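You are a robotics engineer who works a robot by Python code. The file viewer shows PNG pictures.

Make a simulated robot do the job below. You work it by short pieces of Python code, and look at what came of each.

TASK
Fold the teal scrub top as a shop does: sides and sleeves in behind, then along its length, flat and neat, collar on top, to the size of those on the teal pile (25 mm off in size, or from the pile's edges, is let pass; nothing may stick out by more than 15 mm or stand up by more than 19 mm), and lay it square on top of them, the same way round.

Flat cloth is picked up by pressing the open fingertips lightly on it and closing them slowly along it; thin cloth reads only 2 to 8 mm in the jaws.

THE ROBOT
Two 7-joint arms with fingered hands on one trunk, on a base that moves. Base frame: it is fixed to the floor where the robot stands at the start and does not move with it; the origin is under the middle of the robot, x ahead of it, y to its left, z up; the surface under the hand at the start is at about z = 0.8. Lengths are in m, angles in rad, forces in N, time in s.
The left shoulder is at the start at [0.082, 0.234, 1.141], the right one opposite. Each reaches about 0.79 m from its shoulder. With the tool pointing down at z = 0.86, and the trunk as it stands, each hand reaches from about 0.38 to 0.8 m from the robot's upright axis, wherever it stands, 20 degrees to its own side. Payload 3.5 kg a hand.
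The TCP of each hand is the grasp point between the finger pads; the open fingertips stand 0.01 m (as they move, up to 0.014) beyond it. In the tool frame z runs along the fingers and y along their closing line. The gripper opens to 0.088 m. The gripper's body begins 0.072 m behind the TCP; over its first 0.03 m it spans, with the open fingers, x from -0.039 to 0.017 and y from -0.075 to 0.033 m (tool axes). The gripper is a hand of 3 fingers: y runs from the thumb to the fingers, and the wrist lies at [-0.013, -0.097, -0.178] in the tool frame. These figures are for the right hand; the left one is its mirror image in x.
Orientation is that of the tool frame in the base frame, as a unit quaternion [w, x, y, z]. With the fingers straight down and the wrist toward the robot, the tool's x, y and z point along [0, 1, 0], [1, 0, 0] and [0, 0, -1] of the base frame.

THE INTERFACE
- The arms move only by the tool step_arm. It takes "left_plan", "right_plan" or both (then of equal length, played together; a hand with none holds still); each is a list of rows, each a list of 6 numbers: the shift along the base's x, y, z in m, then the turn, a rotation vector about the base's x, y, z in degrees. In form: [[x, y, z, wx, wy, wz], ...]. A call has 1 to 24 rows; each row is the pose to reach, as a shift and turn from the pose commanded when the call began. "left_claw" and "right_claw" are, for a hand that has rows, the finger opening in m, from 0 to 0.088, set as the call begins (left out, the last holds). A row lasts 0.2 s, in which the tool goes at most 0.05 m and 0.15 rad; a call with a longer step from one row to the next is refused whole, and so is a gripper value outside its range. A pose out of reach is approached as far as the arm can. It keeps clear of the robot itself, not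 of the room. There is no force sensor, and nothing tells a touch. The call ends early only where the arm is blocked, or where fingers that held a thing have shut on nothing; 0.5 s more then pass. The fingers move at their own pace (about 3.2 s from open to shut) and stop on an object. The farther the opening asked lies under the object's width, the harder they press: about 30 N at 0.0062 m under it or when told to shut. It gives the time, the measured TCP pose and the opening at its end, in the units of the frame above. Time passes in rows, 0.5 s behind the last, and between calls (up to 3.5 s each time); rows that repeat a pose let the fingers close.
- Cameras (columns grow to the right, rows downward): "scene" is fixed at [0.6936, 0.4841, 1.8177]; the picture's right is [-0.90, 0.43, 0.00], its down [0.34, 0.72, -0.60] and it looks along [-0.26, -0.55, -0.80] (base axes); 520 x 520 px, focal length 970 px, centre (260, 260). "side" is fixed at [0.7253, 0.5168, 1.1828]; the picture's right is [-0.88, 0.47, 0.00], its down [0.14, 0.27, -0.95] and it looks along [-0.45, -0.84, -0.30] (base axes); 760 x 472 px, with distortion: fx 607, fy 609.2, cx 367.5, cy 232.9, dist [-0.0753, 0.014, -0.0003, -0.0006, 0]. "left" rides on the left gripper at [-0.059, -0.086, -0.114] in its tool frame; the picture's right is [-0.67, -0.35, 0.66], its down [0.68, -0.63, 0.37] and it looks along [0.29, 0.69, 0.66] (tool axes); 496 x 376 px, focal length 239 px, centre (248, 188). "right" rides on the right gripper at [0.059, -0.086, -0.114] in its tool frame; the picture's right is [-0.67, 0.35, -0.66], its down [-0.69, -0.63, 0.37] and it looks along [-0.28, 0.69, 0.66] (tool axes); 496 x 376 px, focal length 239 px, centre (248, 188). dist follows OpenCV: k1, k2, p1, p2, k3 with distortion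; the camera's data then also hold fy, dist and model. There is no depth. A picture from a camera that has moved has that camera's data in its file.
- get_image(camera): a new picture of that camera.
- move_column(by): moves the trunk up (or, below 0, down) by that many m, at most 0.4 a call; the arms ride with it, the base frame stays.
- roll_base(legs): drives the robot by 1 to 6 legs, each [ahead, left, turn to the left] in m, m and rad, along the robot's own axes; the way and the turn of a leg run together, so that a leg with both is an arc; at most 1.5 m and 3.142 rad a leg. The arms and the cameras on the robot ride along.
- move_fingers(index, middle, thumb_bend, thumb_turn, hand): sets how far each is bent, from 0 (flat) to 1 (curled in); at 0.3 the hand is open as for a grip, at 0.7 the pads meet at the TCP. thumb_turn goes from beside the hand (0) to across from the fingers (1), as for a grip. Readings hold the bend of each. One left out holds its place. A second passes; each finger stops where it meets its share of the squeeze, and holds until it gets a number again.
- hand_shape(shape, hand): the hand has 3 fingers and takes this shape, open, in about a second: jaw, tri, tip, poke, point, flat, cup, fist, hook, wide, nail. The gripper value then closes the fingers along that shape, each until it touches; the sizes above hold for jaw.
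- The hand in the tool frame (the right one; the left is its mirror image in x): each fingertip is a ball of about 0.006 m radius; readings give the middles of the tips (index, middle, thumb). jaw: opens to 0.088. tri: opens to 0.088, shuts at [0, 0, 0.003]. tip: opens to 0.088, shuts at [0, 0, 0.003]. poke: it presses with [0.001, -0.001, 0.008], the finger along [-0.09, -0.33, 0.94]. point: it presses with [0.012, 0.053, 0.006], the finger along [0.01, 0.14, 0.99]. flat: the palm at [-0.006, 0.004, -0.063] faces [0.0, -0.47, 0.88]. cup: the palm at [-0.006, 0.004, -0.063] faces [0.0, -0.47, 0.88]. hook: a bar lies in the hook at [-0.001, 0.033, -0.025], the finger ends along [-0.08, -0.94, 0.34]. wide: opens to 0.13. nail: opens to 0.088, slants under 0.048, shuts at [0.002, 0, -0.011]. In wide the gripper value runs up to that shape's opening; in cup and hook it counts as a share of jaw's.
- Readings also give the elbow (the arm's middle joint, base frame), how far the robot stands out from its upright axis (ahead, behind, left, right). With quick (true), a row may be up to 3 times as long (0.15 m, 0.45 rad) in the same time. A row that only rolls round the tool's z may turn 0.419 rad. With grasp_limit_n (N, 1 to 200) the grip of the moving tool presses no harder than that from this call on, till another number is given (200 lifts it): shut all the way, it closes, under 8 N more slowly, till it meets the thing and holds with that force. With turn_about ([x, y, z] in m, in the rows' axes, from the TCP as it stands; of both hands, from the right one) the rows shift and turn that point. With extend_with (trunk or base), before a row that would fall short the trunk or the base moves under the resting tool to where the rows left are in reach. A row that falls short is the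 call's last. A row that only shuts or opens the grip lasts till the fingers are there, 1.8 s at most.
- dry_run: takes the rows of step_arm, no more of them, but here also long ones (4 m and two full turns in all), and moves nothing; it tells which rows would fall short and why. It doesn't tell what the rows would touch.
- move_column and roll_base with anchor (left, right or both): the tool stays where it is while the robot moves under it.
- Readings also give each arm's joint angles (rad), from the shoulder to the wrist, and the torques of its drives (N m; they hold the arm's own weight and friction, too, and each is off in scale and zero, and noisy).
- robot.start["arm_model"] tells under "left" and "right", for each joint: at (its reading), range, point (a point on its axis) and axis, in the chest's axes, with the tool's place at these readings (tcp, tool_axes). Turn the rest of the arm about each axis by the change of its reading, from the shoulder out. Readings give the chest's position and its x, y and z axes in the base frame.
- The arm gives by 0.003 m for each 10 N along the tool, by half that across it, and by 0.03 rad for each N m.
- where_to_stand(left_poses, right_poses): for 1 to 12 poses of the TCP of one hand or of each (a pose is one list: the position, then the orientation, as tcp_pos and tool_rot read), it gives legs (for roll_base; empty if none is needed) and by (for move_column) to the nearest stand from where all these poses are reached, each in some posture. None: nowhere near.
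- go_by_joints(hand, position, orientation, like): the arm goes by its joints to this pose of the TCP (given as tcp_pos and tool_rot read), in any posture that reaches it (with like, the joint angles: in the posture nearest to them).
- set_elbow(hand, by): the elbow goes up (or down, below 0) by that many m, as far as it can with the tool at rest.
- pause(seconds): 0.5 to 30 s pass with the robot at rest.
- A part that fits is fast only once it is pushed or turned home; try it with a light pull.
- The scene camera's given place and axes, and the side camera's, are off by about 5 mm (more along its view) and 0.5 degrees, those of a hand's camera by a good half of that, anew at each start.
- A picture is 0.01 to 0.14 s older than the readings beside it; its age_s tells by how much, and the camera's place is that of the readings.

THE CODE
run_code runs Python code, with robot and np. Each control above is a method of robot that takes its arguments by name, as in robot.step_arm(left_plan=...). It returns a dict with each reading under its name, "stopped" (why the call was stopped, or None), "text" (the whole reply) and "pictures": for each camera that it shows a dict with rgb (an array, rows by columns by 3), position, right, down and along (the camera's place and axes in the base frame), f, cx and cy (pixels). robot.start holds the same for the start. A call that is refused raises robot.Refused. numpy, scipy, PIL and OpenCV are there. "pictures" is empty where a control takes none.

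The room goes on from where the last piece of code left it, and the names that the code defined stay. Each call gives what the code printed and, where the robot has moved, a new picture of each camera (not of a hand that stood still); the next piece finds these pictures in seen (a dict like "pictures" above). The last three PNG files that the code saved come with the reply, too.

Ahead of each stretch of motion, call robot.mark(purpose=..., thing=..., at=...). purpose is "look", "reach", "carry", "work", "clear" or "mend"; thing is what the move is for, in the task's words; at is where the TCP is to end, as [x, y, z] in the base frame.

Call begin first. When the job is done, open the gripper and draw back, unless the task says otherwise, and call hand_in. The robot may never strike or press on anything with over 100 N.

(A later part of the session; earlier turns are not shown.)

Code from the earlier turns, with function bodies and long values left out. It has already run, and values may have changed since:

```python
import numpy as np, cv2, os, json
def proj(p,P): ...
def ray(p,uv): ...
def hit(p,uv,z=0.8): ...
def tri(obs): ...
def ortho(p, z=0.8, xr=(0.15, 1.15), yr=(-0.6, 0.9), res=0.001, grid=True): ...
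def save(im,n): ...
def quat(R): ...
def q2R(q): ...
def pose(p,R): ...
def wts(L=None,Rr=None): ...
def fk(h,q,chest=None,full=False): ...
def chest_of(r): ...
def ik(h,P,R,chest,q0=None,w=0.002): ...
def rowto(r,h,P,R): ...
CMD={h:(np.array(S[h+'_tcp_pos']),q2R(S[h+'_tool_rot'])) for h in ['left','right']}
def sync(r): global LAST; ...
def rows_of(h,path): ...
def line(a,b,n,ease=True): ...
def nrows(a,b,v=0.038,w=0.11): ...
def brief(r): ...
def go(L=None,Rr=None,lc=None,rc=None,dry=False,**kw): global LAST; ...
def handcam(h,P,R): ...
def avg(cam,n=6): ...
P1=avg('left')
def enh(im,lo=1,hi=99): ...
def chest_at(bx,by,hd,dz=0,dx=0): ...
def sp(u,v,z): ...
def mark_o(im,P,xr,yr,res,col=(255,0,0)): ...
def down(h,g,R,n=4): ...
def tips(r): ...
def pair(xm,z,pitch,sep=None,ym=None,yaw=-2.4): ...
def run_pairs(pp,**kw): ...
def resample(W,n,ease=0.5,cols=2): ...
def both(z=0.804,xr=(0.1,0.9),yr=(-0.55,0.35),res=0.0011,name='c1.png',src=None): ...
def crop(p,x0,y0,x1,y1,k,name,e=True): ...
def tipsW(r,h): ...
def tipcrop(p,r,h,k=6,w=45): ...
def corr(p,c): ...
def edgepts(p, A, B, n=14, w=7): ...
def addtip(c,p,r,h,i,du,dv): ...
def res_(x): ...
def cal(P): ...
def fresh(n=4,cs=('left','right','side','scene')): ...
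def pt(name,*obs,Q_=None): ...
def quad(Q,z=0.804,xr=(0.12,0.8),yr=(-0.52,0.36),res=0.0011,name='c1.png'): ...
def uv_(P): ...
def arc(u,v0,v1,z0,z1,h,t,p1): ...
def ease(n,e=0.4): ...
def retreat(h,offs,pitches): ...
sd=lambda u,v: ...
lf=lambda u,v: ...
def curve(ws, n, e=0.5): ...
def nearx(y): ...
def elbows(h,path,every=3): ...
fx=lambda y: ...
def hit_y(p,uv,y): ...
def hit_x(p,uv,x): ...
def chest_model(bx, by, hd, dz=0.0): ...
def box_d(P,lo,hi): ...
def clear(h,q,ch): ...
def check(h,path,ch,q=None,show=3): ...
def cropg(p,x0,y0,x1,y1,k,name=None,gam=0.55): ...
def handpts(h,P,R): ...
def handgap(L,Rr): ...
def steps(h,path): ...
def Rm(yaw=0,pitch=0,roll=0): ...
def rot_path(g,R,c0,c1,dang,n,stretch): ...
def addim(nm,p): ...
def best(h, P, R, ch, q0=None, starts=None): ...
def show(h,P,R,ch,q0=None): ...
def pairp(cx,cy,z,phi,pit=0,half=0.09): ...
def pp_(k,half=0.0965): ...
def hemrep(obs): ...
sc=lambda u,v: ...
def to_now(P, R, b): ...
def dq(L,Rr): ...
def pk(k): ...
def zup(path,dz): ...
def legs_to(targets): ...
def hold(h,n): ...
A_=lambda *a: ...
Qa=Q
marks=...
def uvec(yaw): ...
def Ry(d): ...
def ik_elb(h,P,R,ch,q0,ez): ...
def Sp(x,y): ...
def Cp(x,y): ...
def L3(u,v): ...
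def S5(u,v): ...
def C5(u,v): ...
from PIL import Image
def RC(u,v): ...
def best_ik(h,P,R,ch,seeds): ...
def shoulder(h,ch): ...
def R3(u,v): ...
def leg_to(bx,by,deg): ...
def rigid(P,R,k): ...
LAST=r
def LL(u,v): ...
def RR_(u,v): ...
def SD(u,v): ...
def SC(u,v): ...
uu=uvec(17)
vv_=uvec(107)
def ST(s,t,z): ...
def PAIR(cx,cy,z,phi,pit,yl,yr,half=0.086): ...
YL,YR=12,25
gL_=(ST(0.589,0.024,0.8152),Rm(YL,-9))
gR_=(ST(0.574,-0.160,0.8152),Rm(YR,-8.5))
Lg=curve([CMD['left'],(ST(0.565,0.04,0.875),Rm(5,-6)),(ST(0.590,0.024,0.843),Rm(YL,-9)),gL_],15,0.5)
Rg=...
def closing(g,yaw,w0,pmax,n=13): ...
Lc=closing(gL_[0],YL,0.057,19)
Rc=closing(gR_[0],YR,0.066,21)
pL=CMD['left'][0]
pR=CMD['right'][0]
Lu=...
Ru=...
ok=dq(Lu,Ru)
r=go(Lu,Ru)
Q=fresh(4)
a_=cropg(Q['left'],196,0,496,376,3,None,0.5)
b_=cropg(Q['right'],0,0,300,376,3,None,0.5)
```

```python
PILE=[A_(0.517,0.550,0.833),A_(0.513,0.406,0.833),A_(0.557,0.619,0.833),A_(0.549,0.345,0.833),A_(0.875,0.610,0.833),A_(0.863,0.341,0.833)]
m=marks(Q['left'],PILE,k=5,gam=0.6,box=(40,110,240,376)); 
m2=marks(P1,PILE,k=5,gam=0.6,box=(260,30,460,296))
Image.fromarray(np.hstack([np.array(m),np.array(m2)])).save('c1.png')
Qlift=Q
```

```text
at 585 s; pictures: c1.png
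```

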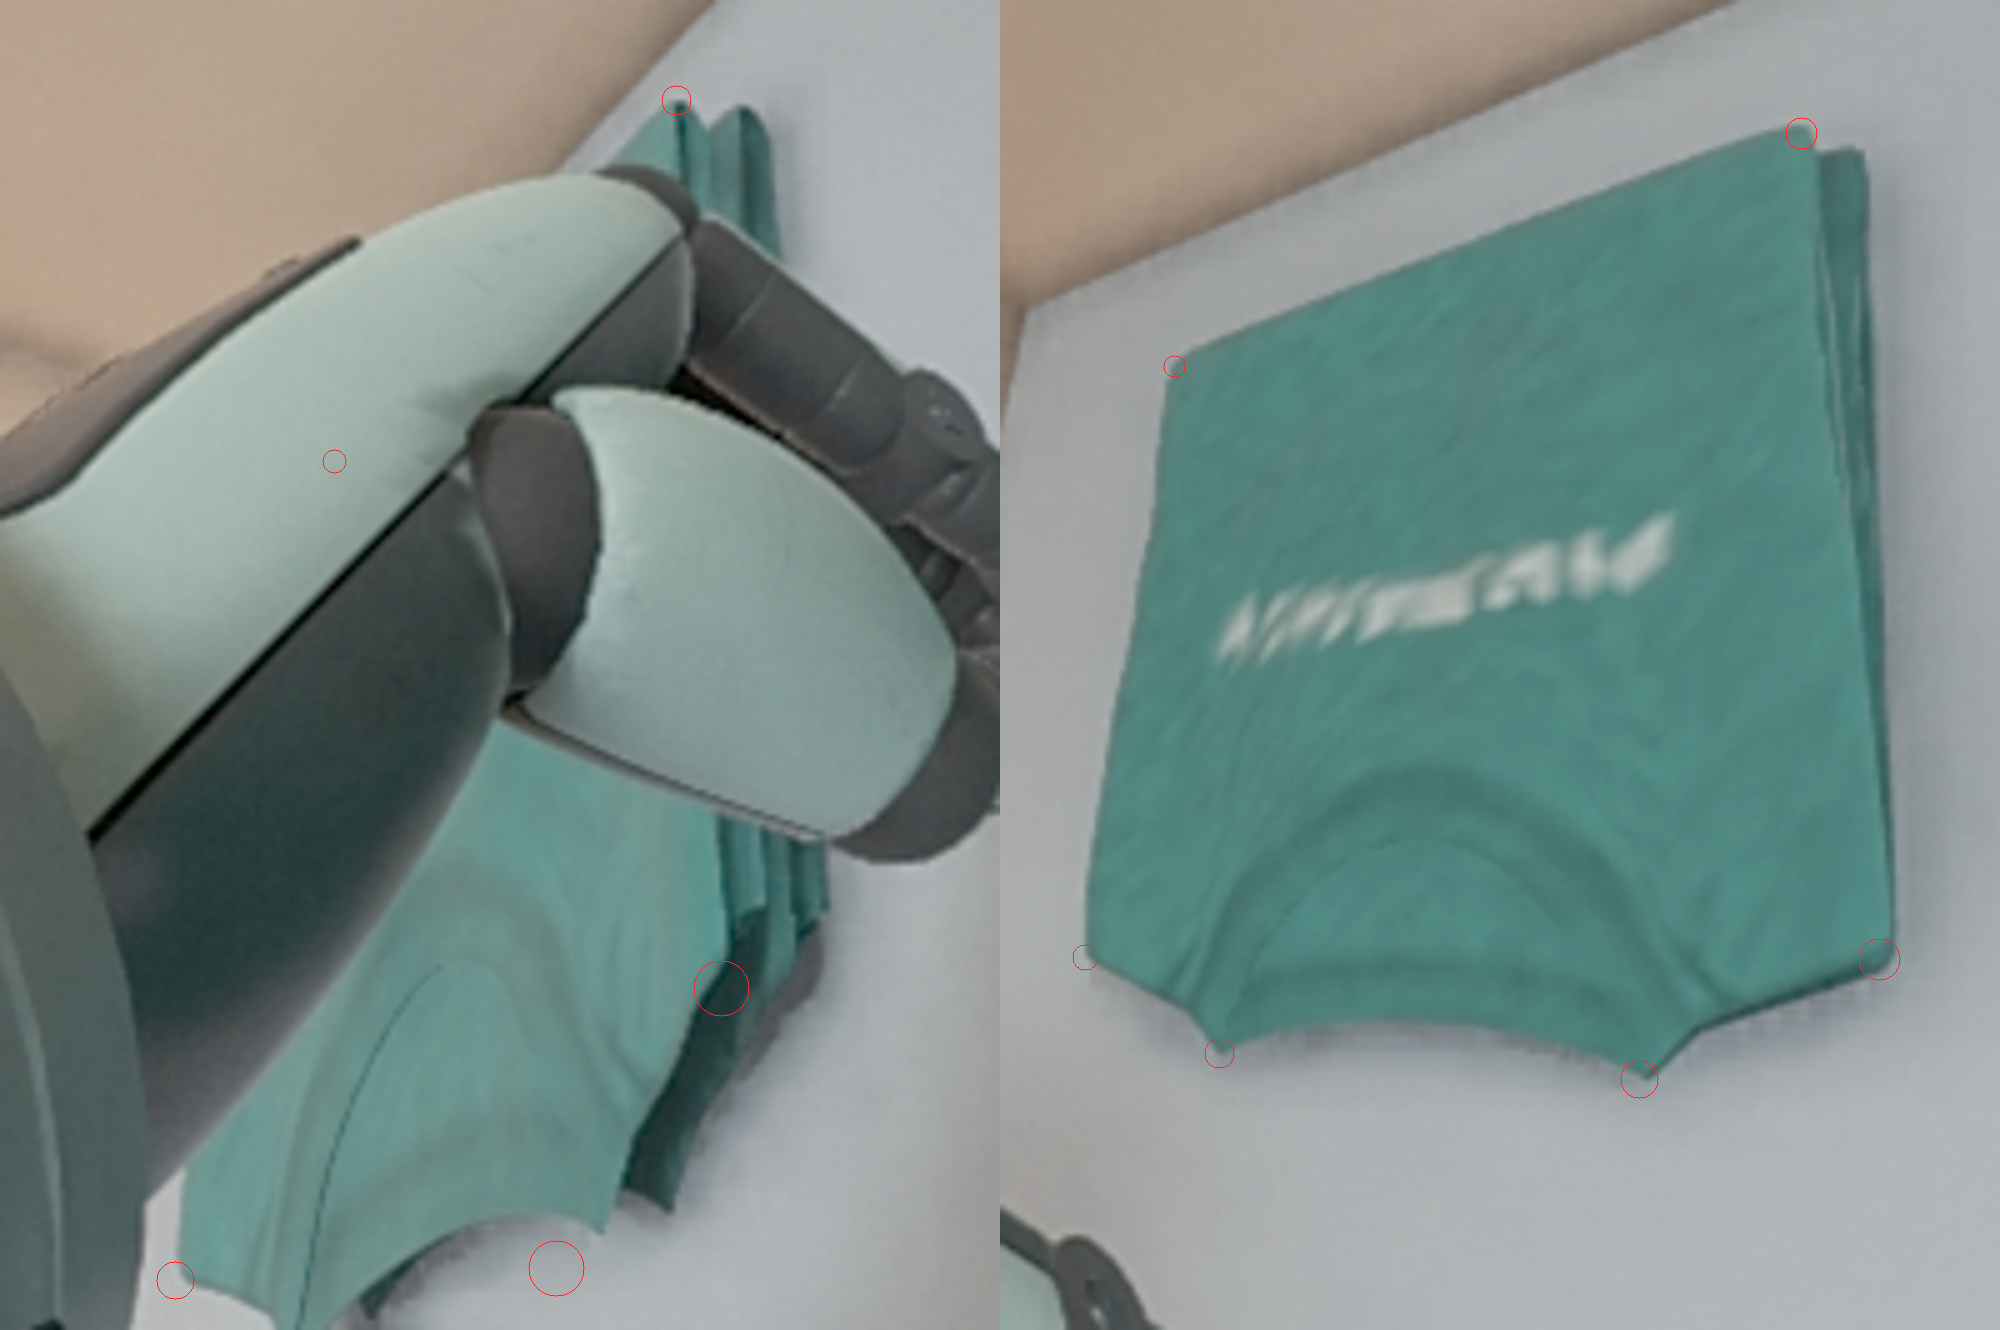

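```python
def N_(u,v): return (Qlift['left'],(40+u/5,110+v/5))
def O_(u,v): return (P1,(260+(u-1000)/5,30+v/5))
for nm,a,b in [('R collar tip',N_(603,1232),O_(1648,1078)),('R shoulder',N_(725,955),O_(1885,955)),('L shoulder',N_(180,1272),O_(1090,955)),('far R',N_(678,102),O_(1803,127)),('far R lower',N_(745,107),O_(1858,150)),('front neck',N_(445,962),O_(1425,840)),('R collar base',N_(637,1135),O_(1700,1025))]:
    print(nm,tri([a,b]))
for nm,a in [('lower tip',N_(670,1212)),('lower shoulder',N_(795,935)),('lower hem corner',N_(828,910))]:
    print(nm,[np.round(hit(a[0],a[1],z),3) for z in (0.803,0.812)])
```

```text
R collar tip (array([0.51663034, 0.40575476, 0.821289  ]), [np.float64(0.0014428510016588558), np.float64(0.0014428510016589577)])
R shoulder (array([0.55214202, 0.34281981, 0.83230036]), [np.float64(0.0023211096884029124), np.float64(0.002321109688402789)])
L shoulder (array([0.55756242, 0.61596809, 0.83239476]), [np.float64(0.00026044004101449873), np.float64(0.00026044004101447813)])
far R (array([0.86370363, 0.34061104, 0.83176473]), [np.float64(0.0015849550430829834), np.float64(0.0015849550430827326)])
far R lower (array([0.86297613, 0.32678444, 0.81148027]), [np.float64(0.001625161815760746), np.float64(0.0016251618157607163)])
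front neck (array([0.59901669, 0.47410188, 0.82780841]), [np.float64(0.0005357450607231268), np.float64(0.0005357450607232601)])
R collar base (array([0.53239802, 0.39074145, 0.8224618 ]), [np.float64(0.0006719517548659451), np.float64(0.0006719517548659013)])
lower tip [array([0.521, 0.407, 0.803]), array([0.518, 0.394, 0.812])]
lower shoulder [array([0.564, 0.354, 0.803]), array([0.56 , 0.344, 0.812])]
lower hem corner [array([0.566, 0.342, 0.803]), array([0.561, 0.332, 0.812])]
at 585 s; pictures: none, as the robot has not moved
```

```python
HALF=0.0945
def PAIR2(cx,cy,z,phi,pit,yl,yr,dz=0.0,du=0.0,half=HALF):
    v=uvec(phi+90); u=uvec(phi)
    return (A_(cx+half*v[0]+du/2*u[0],cy+half*v[1]+du/2*u[1],z+dz/2),Rm(yl,pit)),(A_(cx-half*v[0]-du/2*u[0],cy-half*v[1]-du/2*u[1],z-dz/2),Rm(yr,pit))
K=[(0.52,0.098,0.97,16,15,9,27,0.008,0.008),(0.485,0.102,1.05,14,30,8,28,0.014,0.003),(0.47,0.125,1.13,11,42,8,29,0.016,0)]
L1=curve([CMD['left']]+[PAIR2(*k)[0] for k in K],16,0.5); R1=curve([CMD['right']]+[PAIR2(*k)[1] for k in K],16,0.5)
ok=dq(L1,R1); print(ok); print(steps('left',L1),steps('right',R1)); print(np.round([np.linalg.norm(a[0]-b[0]) for a,b in zip(L1,R1)],4))
check('left',L1,chest_of(LAST),show=8); check('right',R1,chest_of(LAST),show=8)
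```

```text
every row is in reach
left 16 max step 0.021 0.061
right 16 max step 0.02 0.061
True True
[0.1885 0.1886 0.1887 0.1888 0.1889 0.1889 0.1888 0.1889 0.1889 0.1889
 0.1886 0.1886 0.1888 0.1891 0.1894 0.1897]
   left [0.53 0.19 0.9 ] err 0.0 0.0 elb [0.26 0.36 1.22] clr [0.07 0.15 0.36 0.05] q [ 2.1  0.5 -2.   1.5  1.5 -0.9  1.9]
   left [0.47 0.19 1.03] err 0.0 0.0 elb [0.19 0.39 1.32] clr [0.08 0.24 0.33 0.07] q [ 2.4  0.7 -2.   2.1  1.1 -1.3  2.5]
   left [0.45 0.22 1.14] err 0.0 0.0 elb [0.14 0.42 1.35] clr [0.08 0.31 0.3  0.09] q [ 2.6  0.9 -2.   2.2  1.1 -1.5  2.6]
left worst clear (cab,tab,wall,body) [0.07 0.15 0.3  0.05] maxerr 0.0
   right [0.58 0.01 0.9 ] err 0.0 0.0 elb [ 0.37 -0.3   1.13] clr [0.46 0.15 0.75 0.14] q [ 1.5  1.2 -1.4  1.8  1.3 -1.1  1.3]
   right [0.51 0.01 1.02] err 0.0 0.0 elb [ 0.32 -0.36  1.17] clr [0.46 0.23 0.78 0.15] q [ 1.5  1.5 -1.2  2.4  0.9 -1.2  1.7]
   right [0.49 0.03 1.12] err 0.0 0.0 elb [ 0.32 -0.36  1.19] clr [0.46 0.24 0.77 0.14] q [ 1.6  1.5 -1.1  2.5  0.9 -1.3  1.9]
right worst clear (cab,tab,wall,body) [0.46 0.15 0.75 0.14] maxerr 0.0
at 585 s; pictures: scene, side
```

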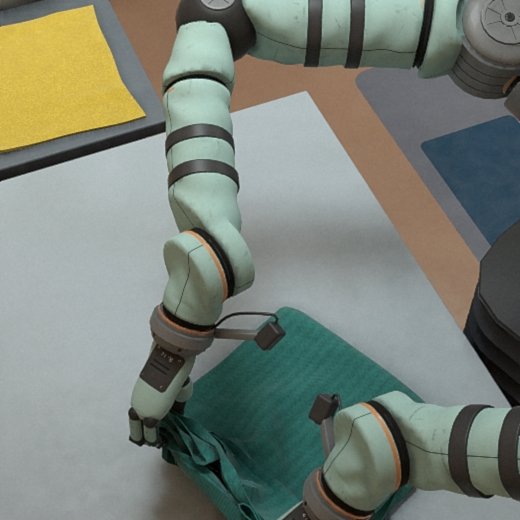

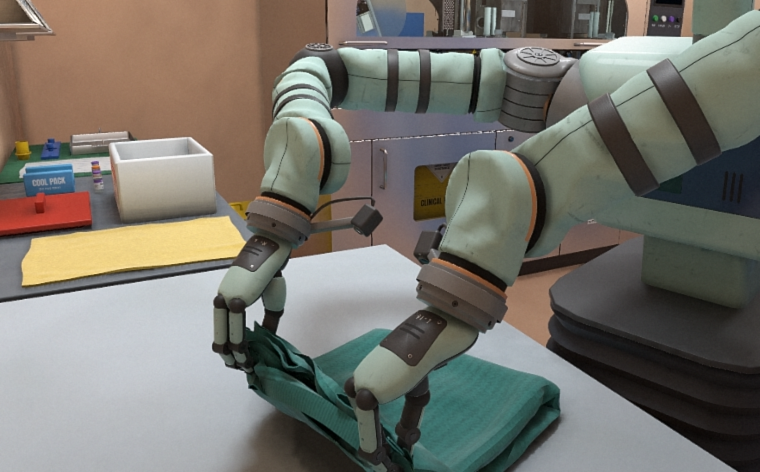

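```python
K=[(0.53,0.098,0.97,16,15,9,27,0.008,0.008),(0.505,0.102,1.05,14,29,8,28,0.014,0.003),(0.497,0.118,1.13,11,40,8,29,0.016,0)]
L1=curve([CMD['left']]+[PAIR2(*k)[0] for k in K],16,0.5); R1=curve([CMD['right']]+[PAIR2(*k)[1] for k in K],16,0.5)
ok=dq(L1,R1); assert ok.startswith('every')
r=go(L1,R1); tips(r)
Q=fresh(4); Qhang=Q
cropg(Q['side'],200,40,560,472,3,'c2.png',0.55)
cropg(Q['scene'],100,280,440,520,4,'c3.png',0.55)
```

```text
stopped: None t 588.4
  left [0.4785 0.213  1.1384] w 0.0 q [ 2.57  0.85 -2.01  2.12  1.07 -1.35  2.48] elb [0.145, 0.408, 1.354] tq [10.14, 2.74, 3.74, -3.76, -0.21, -0.36, 0.0]
  right [0.5146 0.0265 1.1218] w 0.0062 q [ 1.6   1.52 -1.09  2.38  0.91 -1.22  1.78] elb [0.312, -0.361, 1.191] tq [8.63, 3.75, 6.39, -1.66, -0.6, -0.32, 0.03]
  base [-0.044, 0.0475, 0.278] chest [-0.017, 0.0545, 1.11] [0.9438, 0.2712, -0.1888] [-0.189, 0.266] [0.57, 0.24, 0.36, 0.56]
left [[-0.0051, 0.0, 0.0017], [0.0102, 0.0018, 0.0048], [-0.0004, -0.0134, 0.004]] [0.71, 0.7, 0.65, 1.0] [ 0.08 -0.13 -0.12] [-0.0005  0.0022  0.0004]
right [[0.0052, 0.0109, 0.0027], [-0.006, 0.0092, 0.0034], [0.0022, -0.0057, 0.0013]] [0.66, 0.66, 0.67, 1.0] [ 0.16  0.15 -0.08] [-0.0004  0.0013 -0.0002]
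at 590 s; pictures: scene, right, left, side, c2.png, c3.png
```

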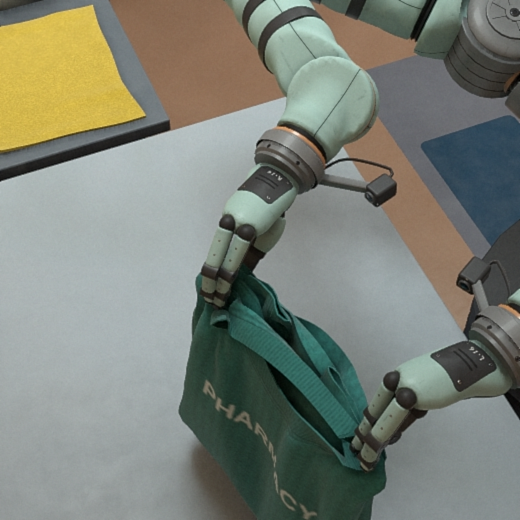

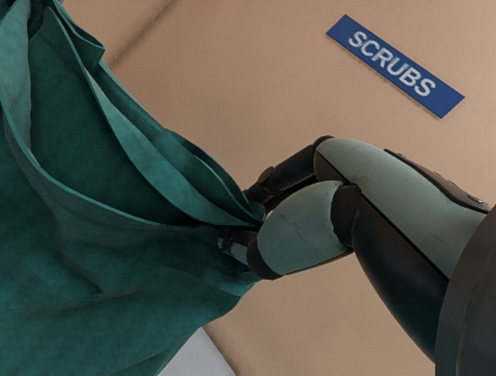

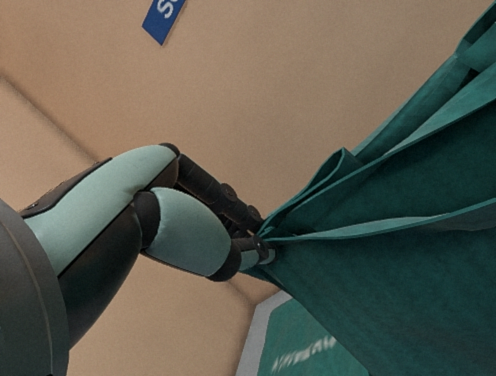

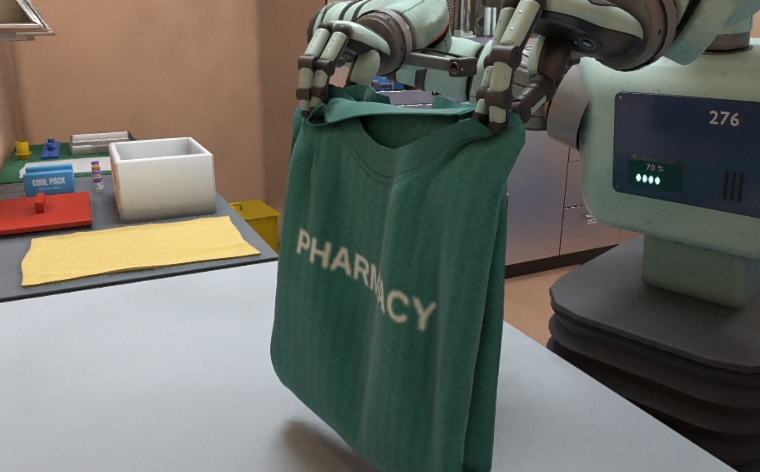

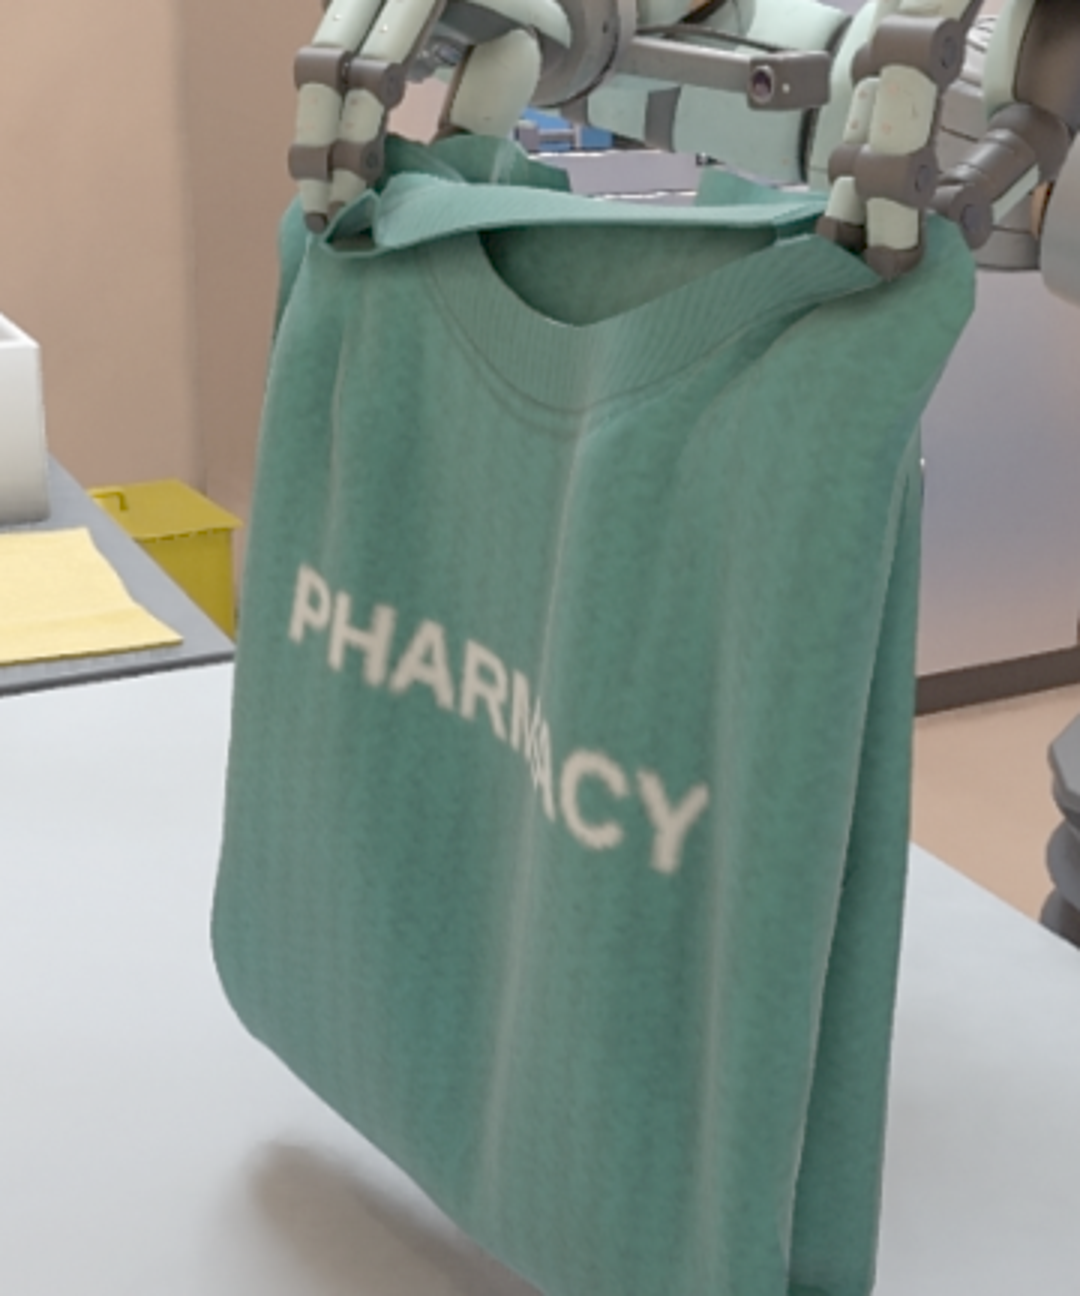

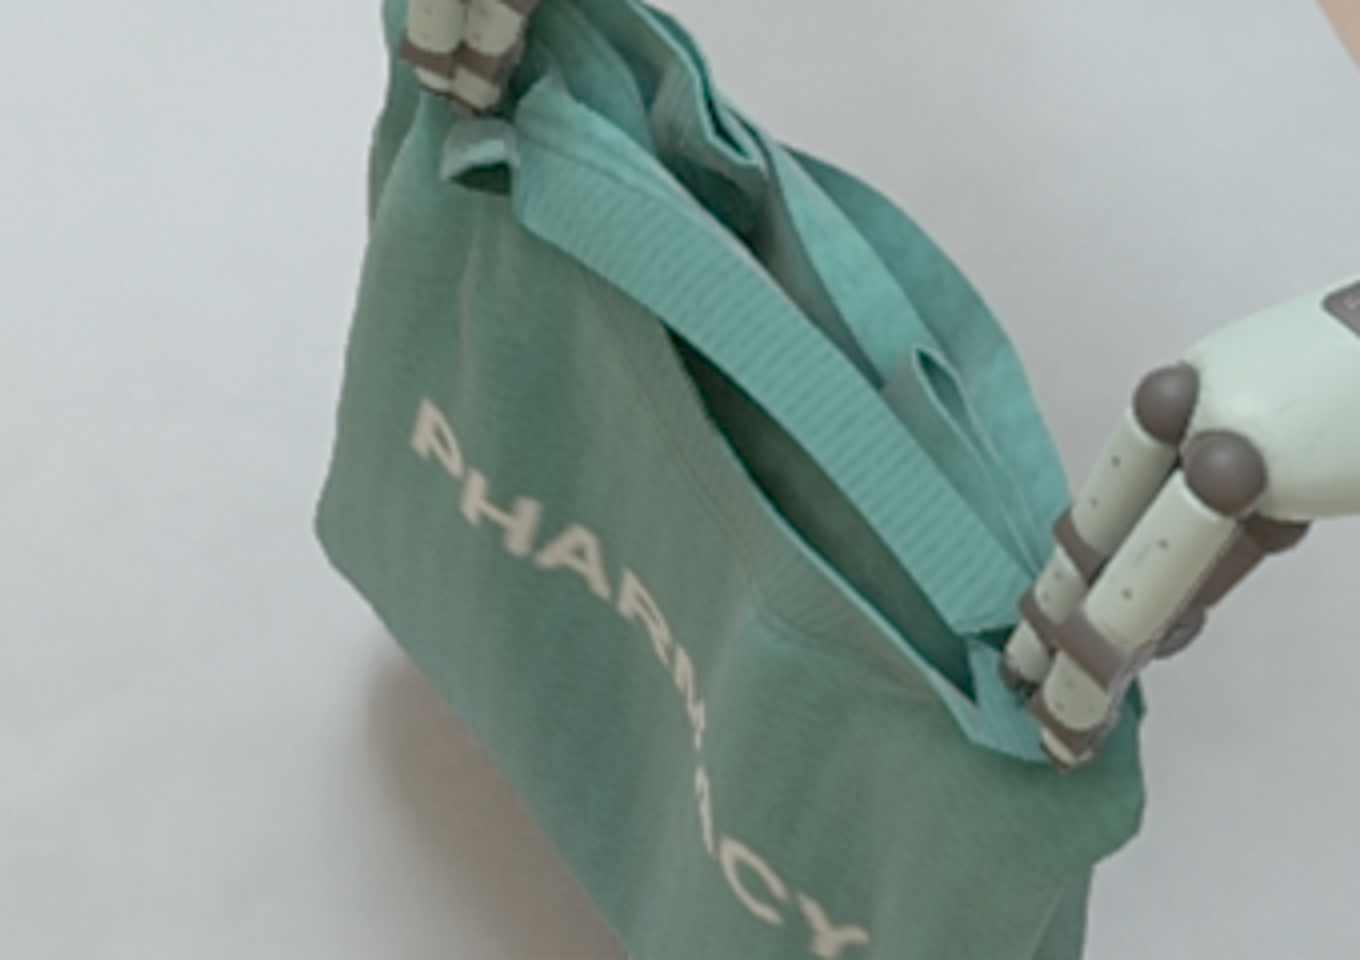

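```python
def SD(u,v): return ('side',(200+u/3,40+v/3))
def SC(u,v): return ('scene',(100+u/4,280+v/4))
pP=tri([(Q['side'],SD(303,567)[1]),(Q['scene'],SC(425,400)[1])]); print('P',pP)
pY=tri([(Q['side'],SD(665,872)[1]),(Q['scene'],SC(822,958)[1])]); print('Y',pY)
print('corner',tri([(Q['side'],SD(215,950)[1]),(Q['scene'],SC(316,520)[1])]))
print('neck',tri([(Q['side'],SD(580,432)[1]),(Q['scene'],SC(750,620)[1])]))
c_=(CMD['left'][0]+CMD['right'][0])/2; u_=uvec(11); v_=uvec(101)
def onplane(p,uv,off):
    d=ray(p,uv); d=np.array(d[1] if isinstance(d,tuple) else d); o=np.array(p['position'])
    k=((c_+u_*off-o)@u_)/(d@u_); P=o+k*d
    return np.round([(P-c_)@v_,P[2]],4)
print(np.round([(pP[0]-c_)@u_,(pP[0]-c_)@v_,(pY[0]-c_)@u_,(pY[0]-c_)@v_],4))
for off in (0.0,0.015):
    print(off,[ (nm,onplane(Q['side'],SD(*uv)[1],off)) for nm,uv in [('Rbottom',(250,1035)),('bottom mid',(545,1293)),('Redge low',(218,900)),('Redge mid',(245,550)),('Redge top',(280,230)),('Ledge low',(795,1250)),('Ledge mid',(860,700)),('Ledge top',(972,290))]])
```

```text
P (array([0.54120134, 0.04746318, 1.02795222]), [np.float64(0.0008287966704986492), np.float64(0.0008287966704986025)])
Y (array([0.51045266, 0.19259773, 0.98918821]), [np.float64(0.0009451477204509636), np.float64(0.000945147720450958)])
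corner (array([ 0.55408913, -0.01252288,  0.87829444]), [np.float64(0.0012982670621975864), np.float64(0.0012982670621976024)])
neck (array([0.51272012, 0.15490541, 1.08649184]), [np.float64(0.0010873104352288883), np.float64(0.001087310435229082)])
[ 0.0299 -0.0777  0.0274  0.0707]
0.0 [('Rbottom', array([-0.1755,  0.8155])), ('bottom mid', array([-0.0046,  0.8071])), ('Redge low', array([-0.1937,  0.8642])), ('Redge mid', array([-0.1621,  1.0073])), ('Redge top', array([-0.1329,  1.1158])), ('Ledge low', array([0.093 , 0.8824])), ('Ledge mid', array([0.1015, 1.0348])), ('Ledge top', array([0.1233, 1.1286]))]
0.015 [('Rbottom', array([-0.1493,  0.834 ])), ('bottom mid', array([0.0129, 0.8261])), ('Redge low', array([-0.1667,  0.8803])), ('Redge mid', array([-0.1366,  1.0162])), ('Redge top', array([-0.1089,  1.1192])), ('Ledge low', array([0.1056, 0.8976])), ('Ledge mid', array([0.1137, 1.0424])), ('Ledge top', array([0.1344, 1.1314]))]
at 590 s; pictures: none, as the robot has not moved
```

```python
def plan(xm):
    K2=[(0.508,0.23,1.152,7,48,9,31,0.022,0),(0.565,0.385,1.156,1,55,13,36,0.025,0),(xm,0.4745,1.142,-1.5,59,17,41,0.025,0)]
    K3=[(xm-0.012,0.475,1.105,-1.5,57,17,41,0.024,-0.001),(xm-0.04,0.4757,1.05,-1.5,53,16,39,0.02,-0.006),(xm-0.09,0.477,0.985,-1.5,46,13,36,0.014,-0.012),(xm-0.16,0.479,0.915,-1.5,38,9,33,0.008,-0.018),(xm-0.225,0.4805,0.868,-1.5,32,6,30,0.003,-0.022)]
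    L2=curve([CMD['left']]+[PAIR2(*k)[0] for k in K2],21,0.7); R2=curve([CMD['right']]+[PAIR2(*k)[1] for k in K2],21,0.7)
    L3=curve([L2[-1]]+[PAIR2(*k)[0] for k in K3],22,0.4); R3=curve([R2[-1]]+[PAIR2(*k)[1] for k in K3],22,0.4)
    return L2,R2,L3,R3
for xm in (0.665,0.655,0.645):
    L2,R2,L3,R3=plan(xm)
    print(xm,dq(L2[1::2]+L3[::2],R2[1::2]+R3[::2])[:200], dq(L2,R2)[:100])
L2,R2,L3,R3=plan(0.655)
print(steps('left',L2),steps('right',R2))
print(np.round([np.linalg.norm(a[0]-b[0]) for a,b in zip(L2+L3,R2+R3)],3))
check('left',L2+L3,chest_of(LAST),show=5); check('right',R2+R3,chest_of(LAST),show=5); handgap((L2+L3)[::4],(R2+R3)[::4])
```

```text
0.665 every row is in reach every row is in reach
0.655 every row is in reach every row is in reach
0.645 every row is in reach every row is in reach
left 21 max step 0.028 0.028
right 21 max step 0.027 0.029
True True
[0.19  0.19  0.19  0.191 0.191 0.191 0.191 0.191 0.191 0.191 0.191 0.191
 0.191 0.191 0.191 0.191 0.191 0.191 0.191 0.191 0.191 0.191 0.19  0.19
 0.19  0.19  0.19  0.19  0.19  0.19  0.19  0.19  0.19  0.19  0.19  0.19
 0.19  0.19  0.19  0.19  0.19  0.19  0.19 ]
   left [0.48 0.22 1.14] err 0.0 0.0 elb [0.15 0.41 1.35] clr [0.08 0.31 0.31 0.08] q [ 2.6  0.9 -2.   2.1  1.  -1.3  2.5]
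   left [0.49 0.3  1.16] err 0.0 0.0 elb [0.11 0.47 1.33] clr [0.08 0.31 0.25 0.11] q [ 2.5  1.1 -2.1  2.1  0.8 -1.2  2.4]
   left [0.53 0.42 1.17] err 0.0 0.0 elb [0.09 0.52 1.29] clr [0.08 0.31 0.2  0.12] q [ 2.4  1.3 -2.2  1.9  0.4 -1.   2.3]
   left [0.6  0.52 1.16] err 0.0 0.0 elb [0.13 0.52 1.26] clr [0.08 0.3  0.2  0.12] q [ 2.2  1.2 -2.1  1.5  0.1 -0.7  2.5]
   left [0.66 0.57 1.15] err 0.0 0.0 elb [0.18 0.5  1.22] clr [0.07 0.28 0.18 0.11] q [ 2.   1.  -2.   1.1 -0.1 -0.5  2.6]
   left [0.63 0.57 1.09] err 0.0 0.0 elb [0.16 0.52 1.2 ] clr [0.07 0.23 0.18 0.12] q [ 1.9  1.1 -2.   1.2 -0.1 -0.6  2.6]
   left [0.58 0.57 1.01] err 0.0 0.0 elb [0.13 0.55 1.19] clr [0.07 0.17 0.17 0.13] q [ 1.8  1.2 -2.   1.5 -0.2 -0.7  2.7]
   left [0.51 0.57 0.94] err 0.0 0.0 elb [0.09 0.57 1.18] clr [0.07 0.11 0.15 0.15] q [ 1.7  1.4 -2.1  1.6 -0.4 -0.6  2.7]
   left [0.44 0.57 0.88] err 0.0 0.0 elb [0.05 0.59 1.17] clr [0.06 0.07 0.13 0.15] q [ 1.7  1.5 -2.1  1.8 -0.6 -0.6  2.8]
   left [0.42 0.58 0.87] err 0.0 0.0 elb [0.04 0.59 1.17] clr [0.06 0.06 0.13 0.16] q [ 1.6  1.5 -2.1  1.8 -0.6 -0.6  2.8]
left worst clear (cab,tab,wall,body) [0.06 0.06 0.13 0.08] maxerr 0.0
   right [0.52 0.03 1.12] err 0.0 0.0 elb [ 0.32 -0.36  1.19] clr [0.46 0.24 0.76 0.15] q [ 1.6  1.5 -1.1  2.4  0.9 -1.2  1.8]
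   right [0.52 0.11 1.14] err 0.0 0.0 elb [ 0.37 -0.28  1.17] clr [0.46 0.24 0.69 0.13] q [ 1.7  1.2 -1.1  2.3  0.8 -1.4  1.9]
   right [0.54 0.23 1.14] err 0.0 0.0 elb [ 0.4  -0.17  1.15] clr [0.42 0.24 0.58 0.1 ] q [ 1.7  0.8 -1.2  1.9  0.5 -1.4  1.9]
   right [0.6  0.33 1.14] err 0.0 0.0 elb [ 0.4  -0.08  1.15] clr [0.43 0.24 0.49 0.07] q [ 1.8  0.5 -1.3  1.4  0.3 -1.   1.9]
   right [0.65 0.38 1.13] err 0.0 0.0 elb [ 0.37 -0.02  1.14] clr [0.44 0.24 0.45 0.05] q [ 1.8  0.3 -1.3  0.8 -0.  -0.6  1.9]
   right [0.63 0.38 1.07] err 0.0 0.0 elb [ 0.38 -0.02  1.11] clr [0.43 0.2  0.44 0.05] q [ 1.7  0.3 -1.3  0.9  0.  -0.7  1.9]
   right [0.58 0.38 0.99] err 0.0 0.0 elb [ 0.37 -0.03  1.07] clr [0.38 0.15 0.43 0.05] q [ 1.6  0.2 -1.3  1.1  0.2 -1.   1.9]
   right [0.52 0.38 0.93] err 0.0 0.0 elb [ 0.36 -0.02  1.04] clr [0.31 0.1  0.42 0.05] q [ 1.5  0.2 -1.3  1.2  0.3 -1.2  1.9]
   right [0.46 0.39 0.88] err 0.0 0.0 elb [ 0.34 -0.    1.  ] clr [0.25 0.07 0.41 0.04] q [ 1.4  0.1 -1.3  1.3  0.4 -1.5  1.9]
   right [0.44 0.39 0.87] err 0.0 0.0 elb [0.33 0.   0.99] clr [0.23 0.06 0.41 0.04] q [ 1.4  0.  -1.3  1.3  0.4 -1.5  2. ]
right worst clear (cab,tab,wall,body) [0.23 0.06 0.41 0.04] maxerr 0.0
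hand gap [0.076 0.08  0.085 0.088 0.08  0.077 0.078 0.083 0.087 0.086 0.083]
at 590 s; pictures: scene, side
```

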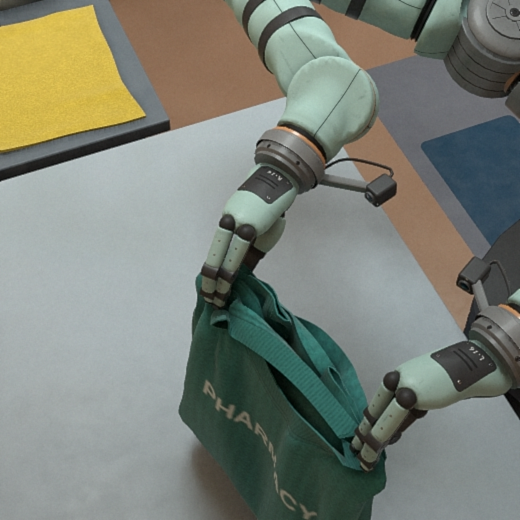

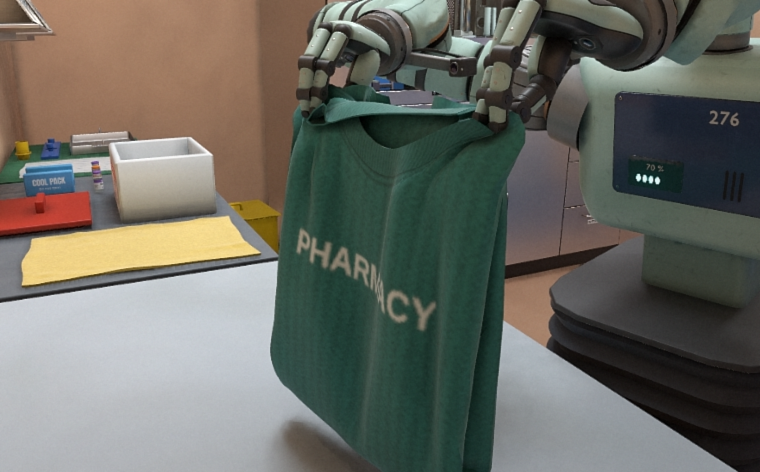

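```python
for xm in (0.69,0.68,0.672):
    L2,R2,L3,R3=plan(xm)
    print(xm,dq(L2[1::2]+L3[::2],R2[1::2]+R3[::2])[:160], '|', dq(L2,R2)[:100])
for c in ('left','right'): print(c,proj(Q[c],A_(0.7253,0.5168,1.1828)))
m=marks(Q['left'],[A_(0.7253,0.5168,1.1828)],k=2); m2=marks(Q['right'],[A_(0.7253,0.5168,1.1828)],k=2)
m3=marks(Qa['right'],[A_(0.7253,0.5168,1.1828)],k=2)
Image.fromarray(np.hstack([np.array(m),np.array(m3)])).save('c1.png')
```

```text
0.69 every row is in reach | every row is in reach
0.68 every row is in reach | every row is in reach
0.672 every row is in reach | every row is in reach
left (array([169.41967323, 240.9744251 ]), np.float64(0.4936852277865633))
right (array([115.14797796,   5.97365654]), np.float64(0.4504024464183046))
at 590 s; pictures: scene, side, c1.png
```

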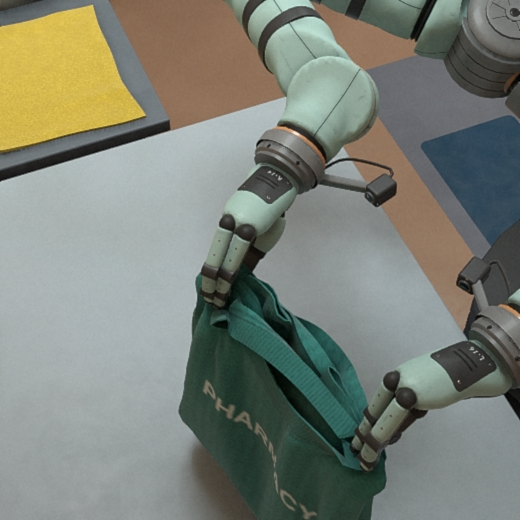

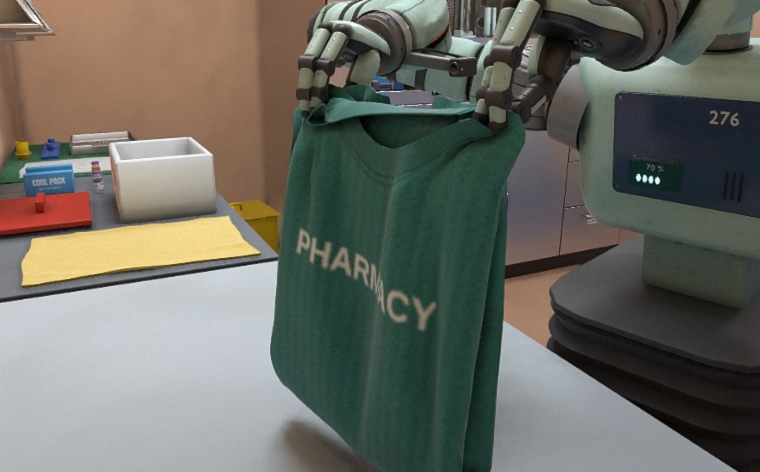

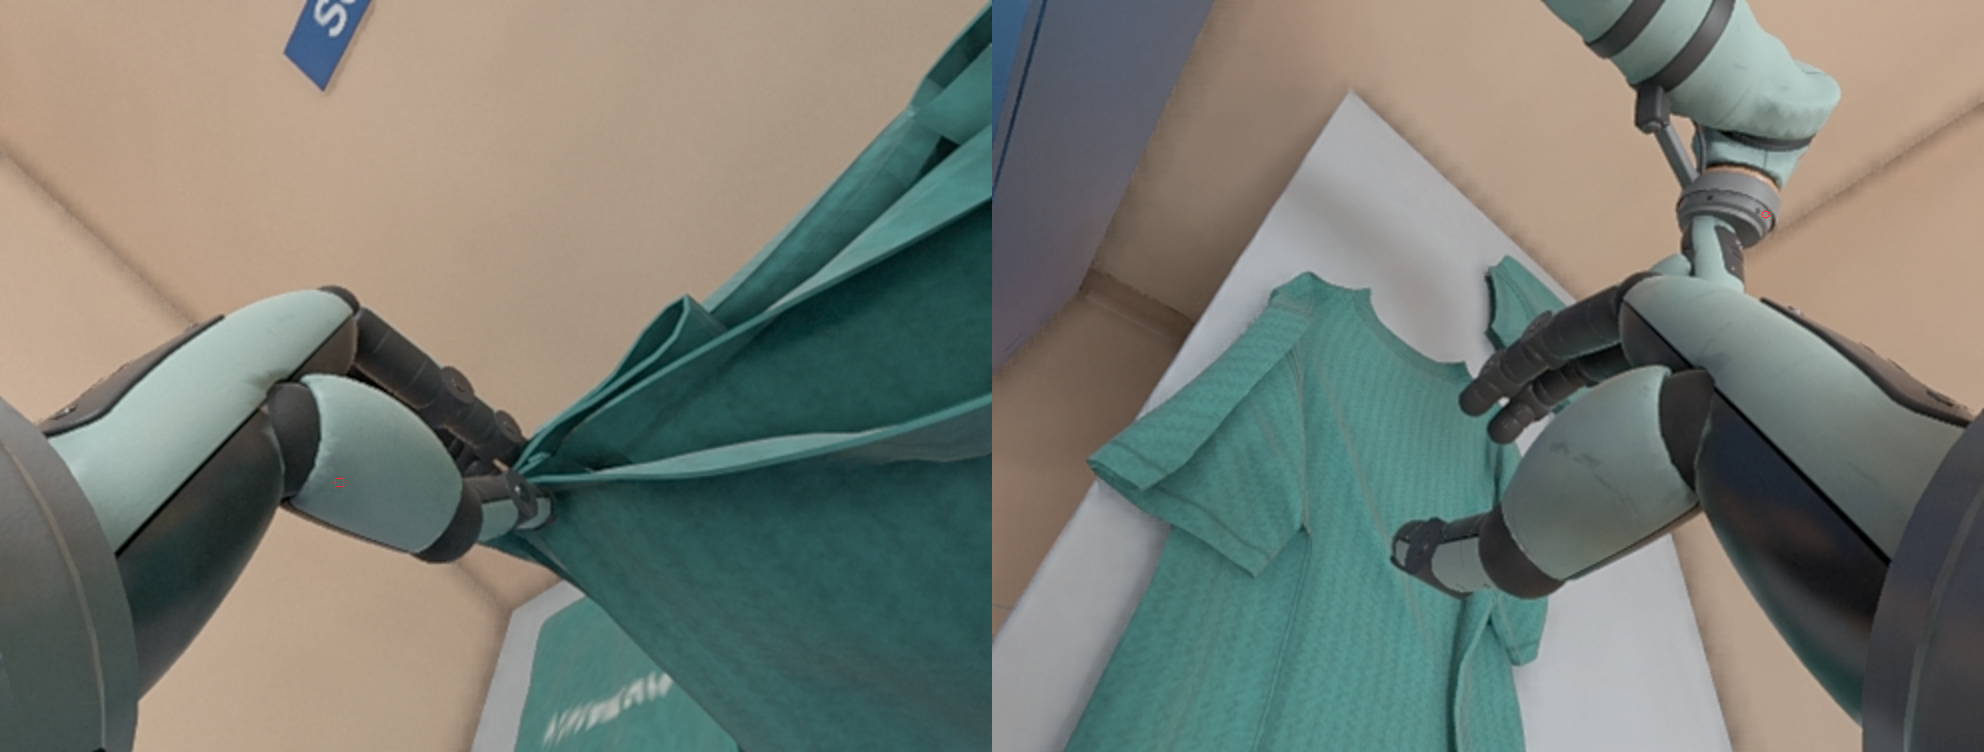

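```python
L2,R2,L3,R3=plan(0.68)
r=go(L2,R2)
assert r['stopped'] is None
r=go(L3,R3); tips(r)
Q=fresh(4); Qlay=Q
a_=cropg(Q['left'],0,0,496,376,2,None,0.55); b_=cropg(Q['right'],0,0,496,376,2,None,0.55)
Image.fromarray(np.hstack([np.array(a_),np.array(b_)])).save('c1.png')
```

```text
stopped: None t 594.9
  left [0.6819 0.5712 1.1545] w 0.0 q [ 1.96  0.92 -1.97  0.9  -0.15 -0.45  2.55] elb [0.197, 0.485, 1.205] tq [15.45, 3.39, 3.89, -3.84, 0.08, -0.43, 0.0]
  right [0.6782 0.3851 1.129 ] w 0.0059 q [ 1.84  0.2  -1.28  0.6  -0.11 -0.41  1.88] elb [0.362, 0.006, 1.134] tq [16.06, 6.56, 4.4, 0.01, -0.18, -0.32, -0.03]
  base [-0.044, 0.0475, 0.278] chest [-0.015, 0.0575, 1.108] [0.9432, 0.2706, -0.193] [-0.189, 0.266] [0.86, 0.24, 0.43, 0.31]
stopped: None t 600.8
  left [0.4462 0.5773 0.8696] w 0.0 q [ 1.5   1.49 -1.89  1.74 -0.53 -0.5   2.62] elb [0.043, 0.59, 1.152] tq [9.5, 3.84, 4.76, -1.21, 0.12, -0.25, -0.02]
  right [0.4624 0.3887 0.8671] w 0.0055 q [ 1.42  0.05 -1.29  1.25  0.38 -1.44  1.92] elb [0.335, 0.002, 1.0] tq [12.17, 1.31, 5.97, 1.91, -0.43, -0.18, -0.03]
  base [-0.044, 0.0475, 0.278] chest [-0.0171, 0.0577, 1.1093] [0.9437, 0.2706, -0.1901] [-0.189, 0.266] [0.64, 0.24, 0.57, 0.31]
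left [[-0.0049, 0.0012, 0.0034], [0.0099, 0.002, 0.0056], [-0.0012, -0.0145, 0.0026]] [0.71, 0.7, 0.65, 1.0] [-0.13  0.02  0.03] [-0.0003  0.002   0.0001]
right [[0.0052, 0.0109, 0.0034], [-0.0048, 0.0081, 0.0034], [0.0023, -0.0068, 0.0009]] [0.67, 0.67, 0.67, 1.0] [-0.12 -0.23  0.03] [-0.0011  0.003   0.0006]
at 601 s; pictures: scene, right, left, side, c1.png
```

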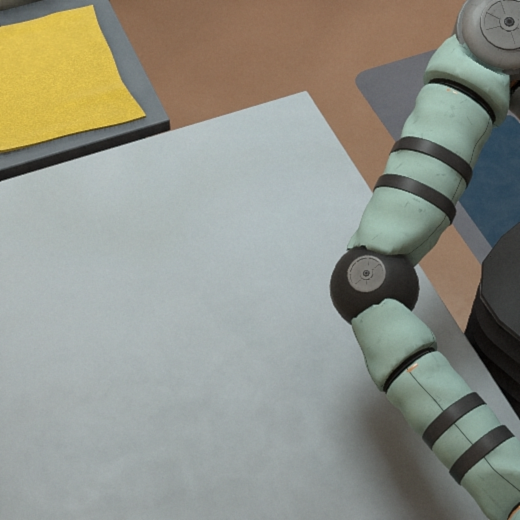

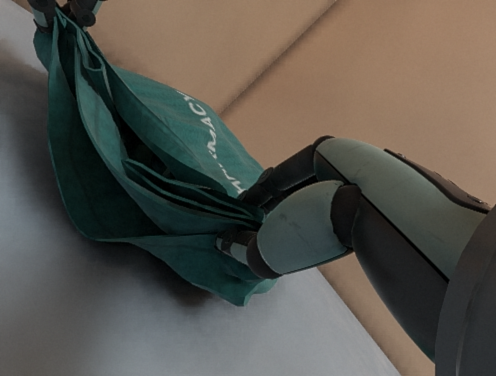

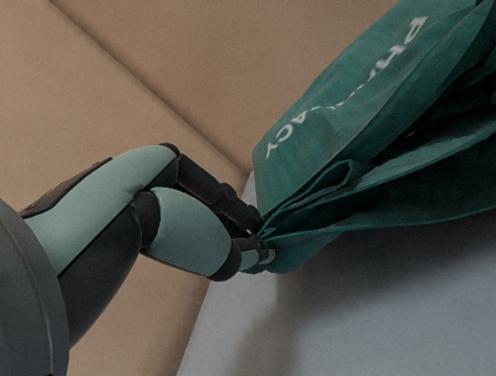

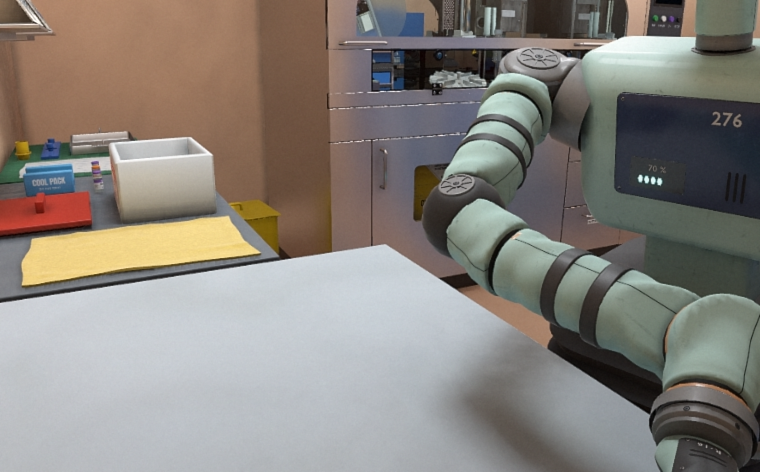

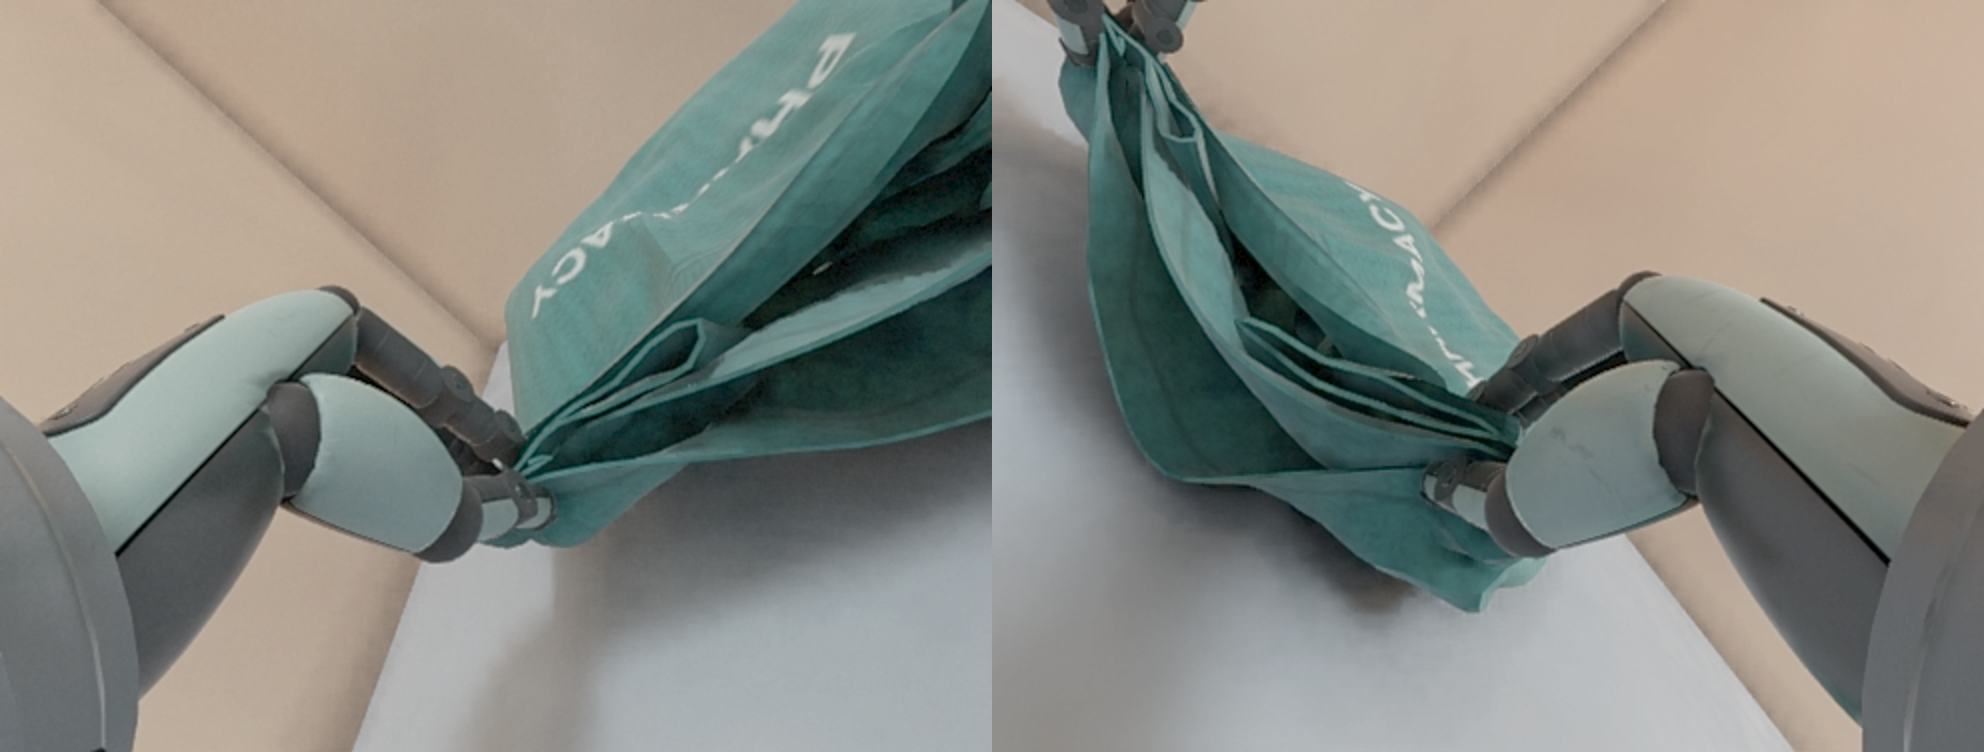

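```python
a_=cropg(Q['left'],240,0,440,180,5,None,0.55); b_=cropg(Q['right'],100,50,300,230,5,None,0.55)
Image.fromarray(np.hstack([np.array(a_),np.array(b_)])).save('c1.png')
cropg(Q['right'],0,0,300,330,4,'c2.png',0.4)
```

```text
at 601 s; pictures: c1.png, c2.png
```

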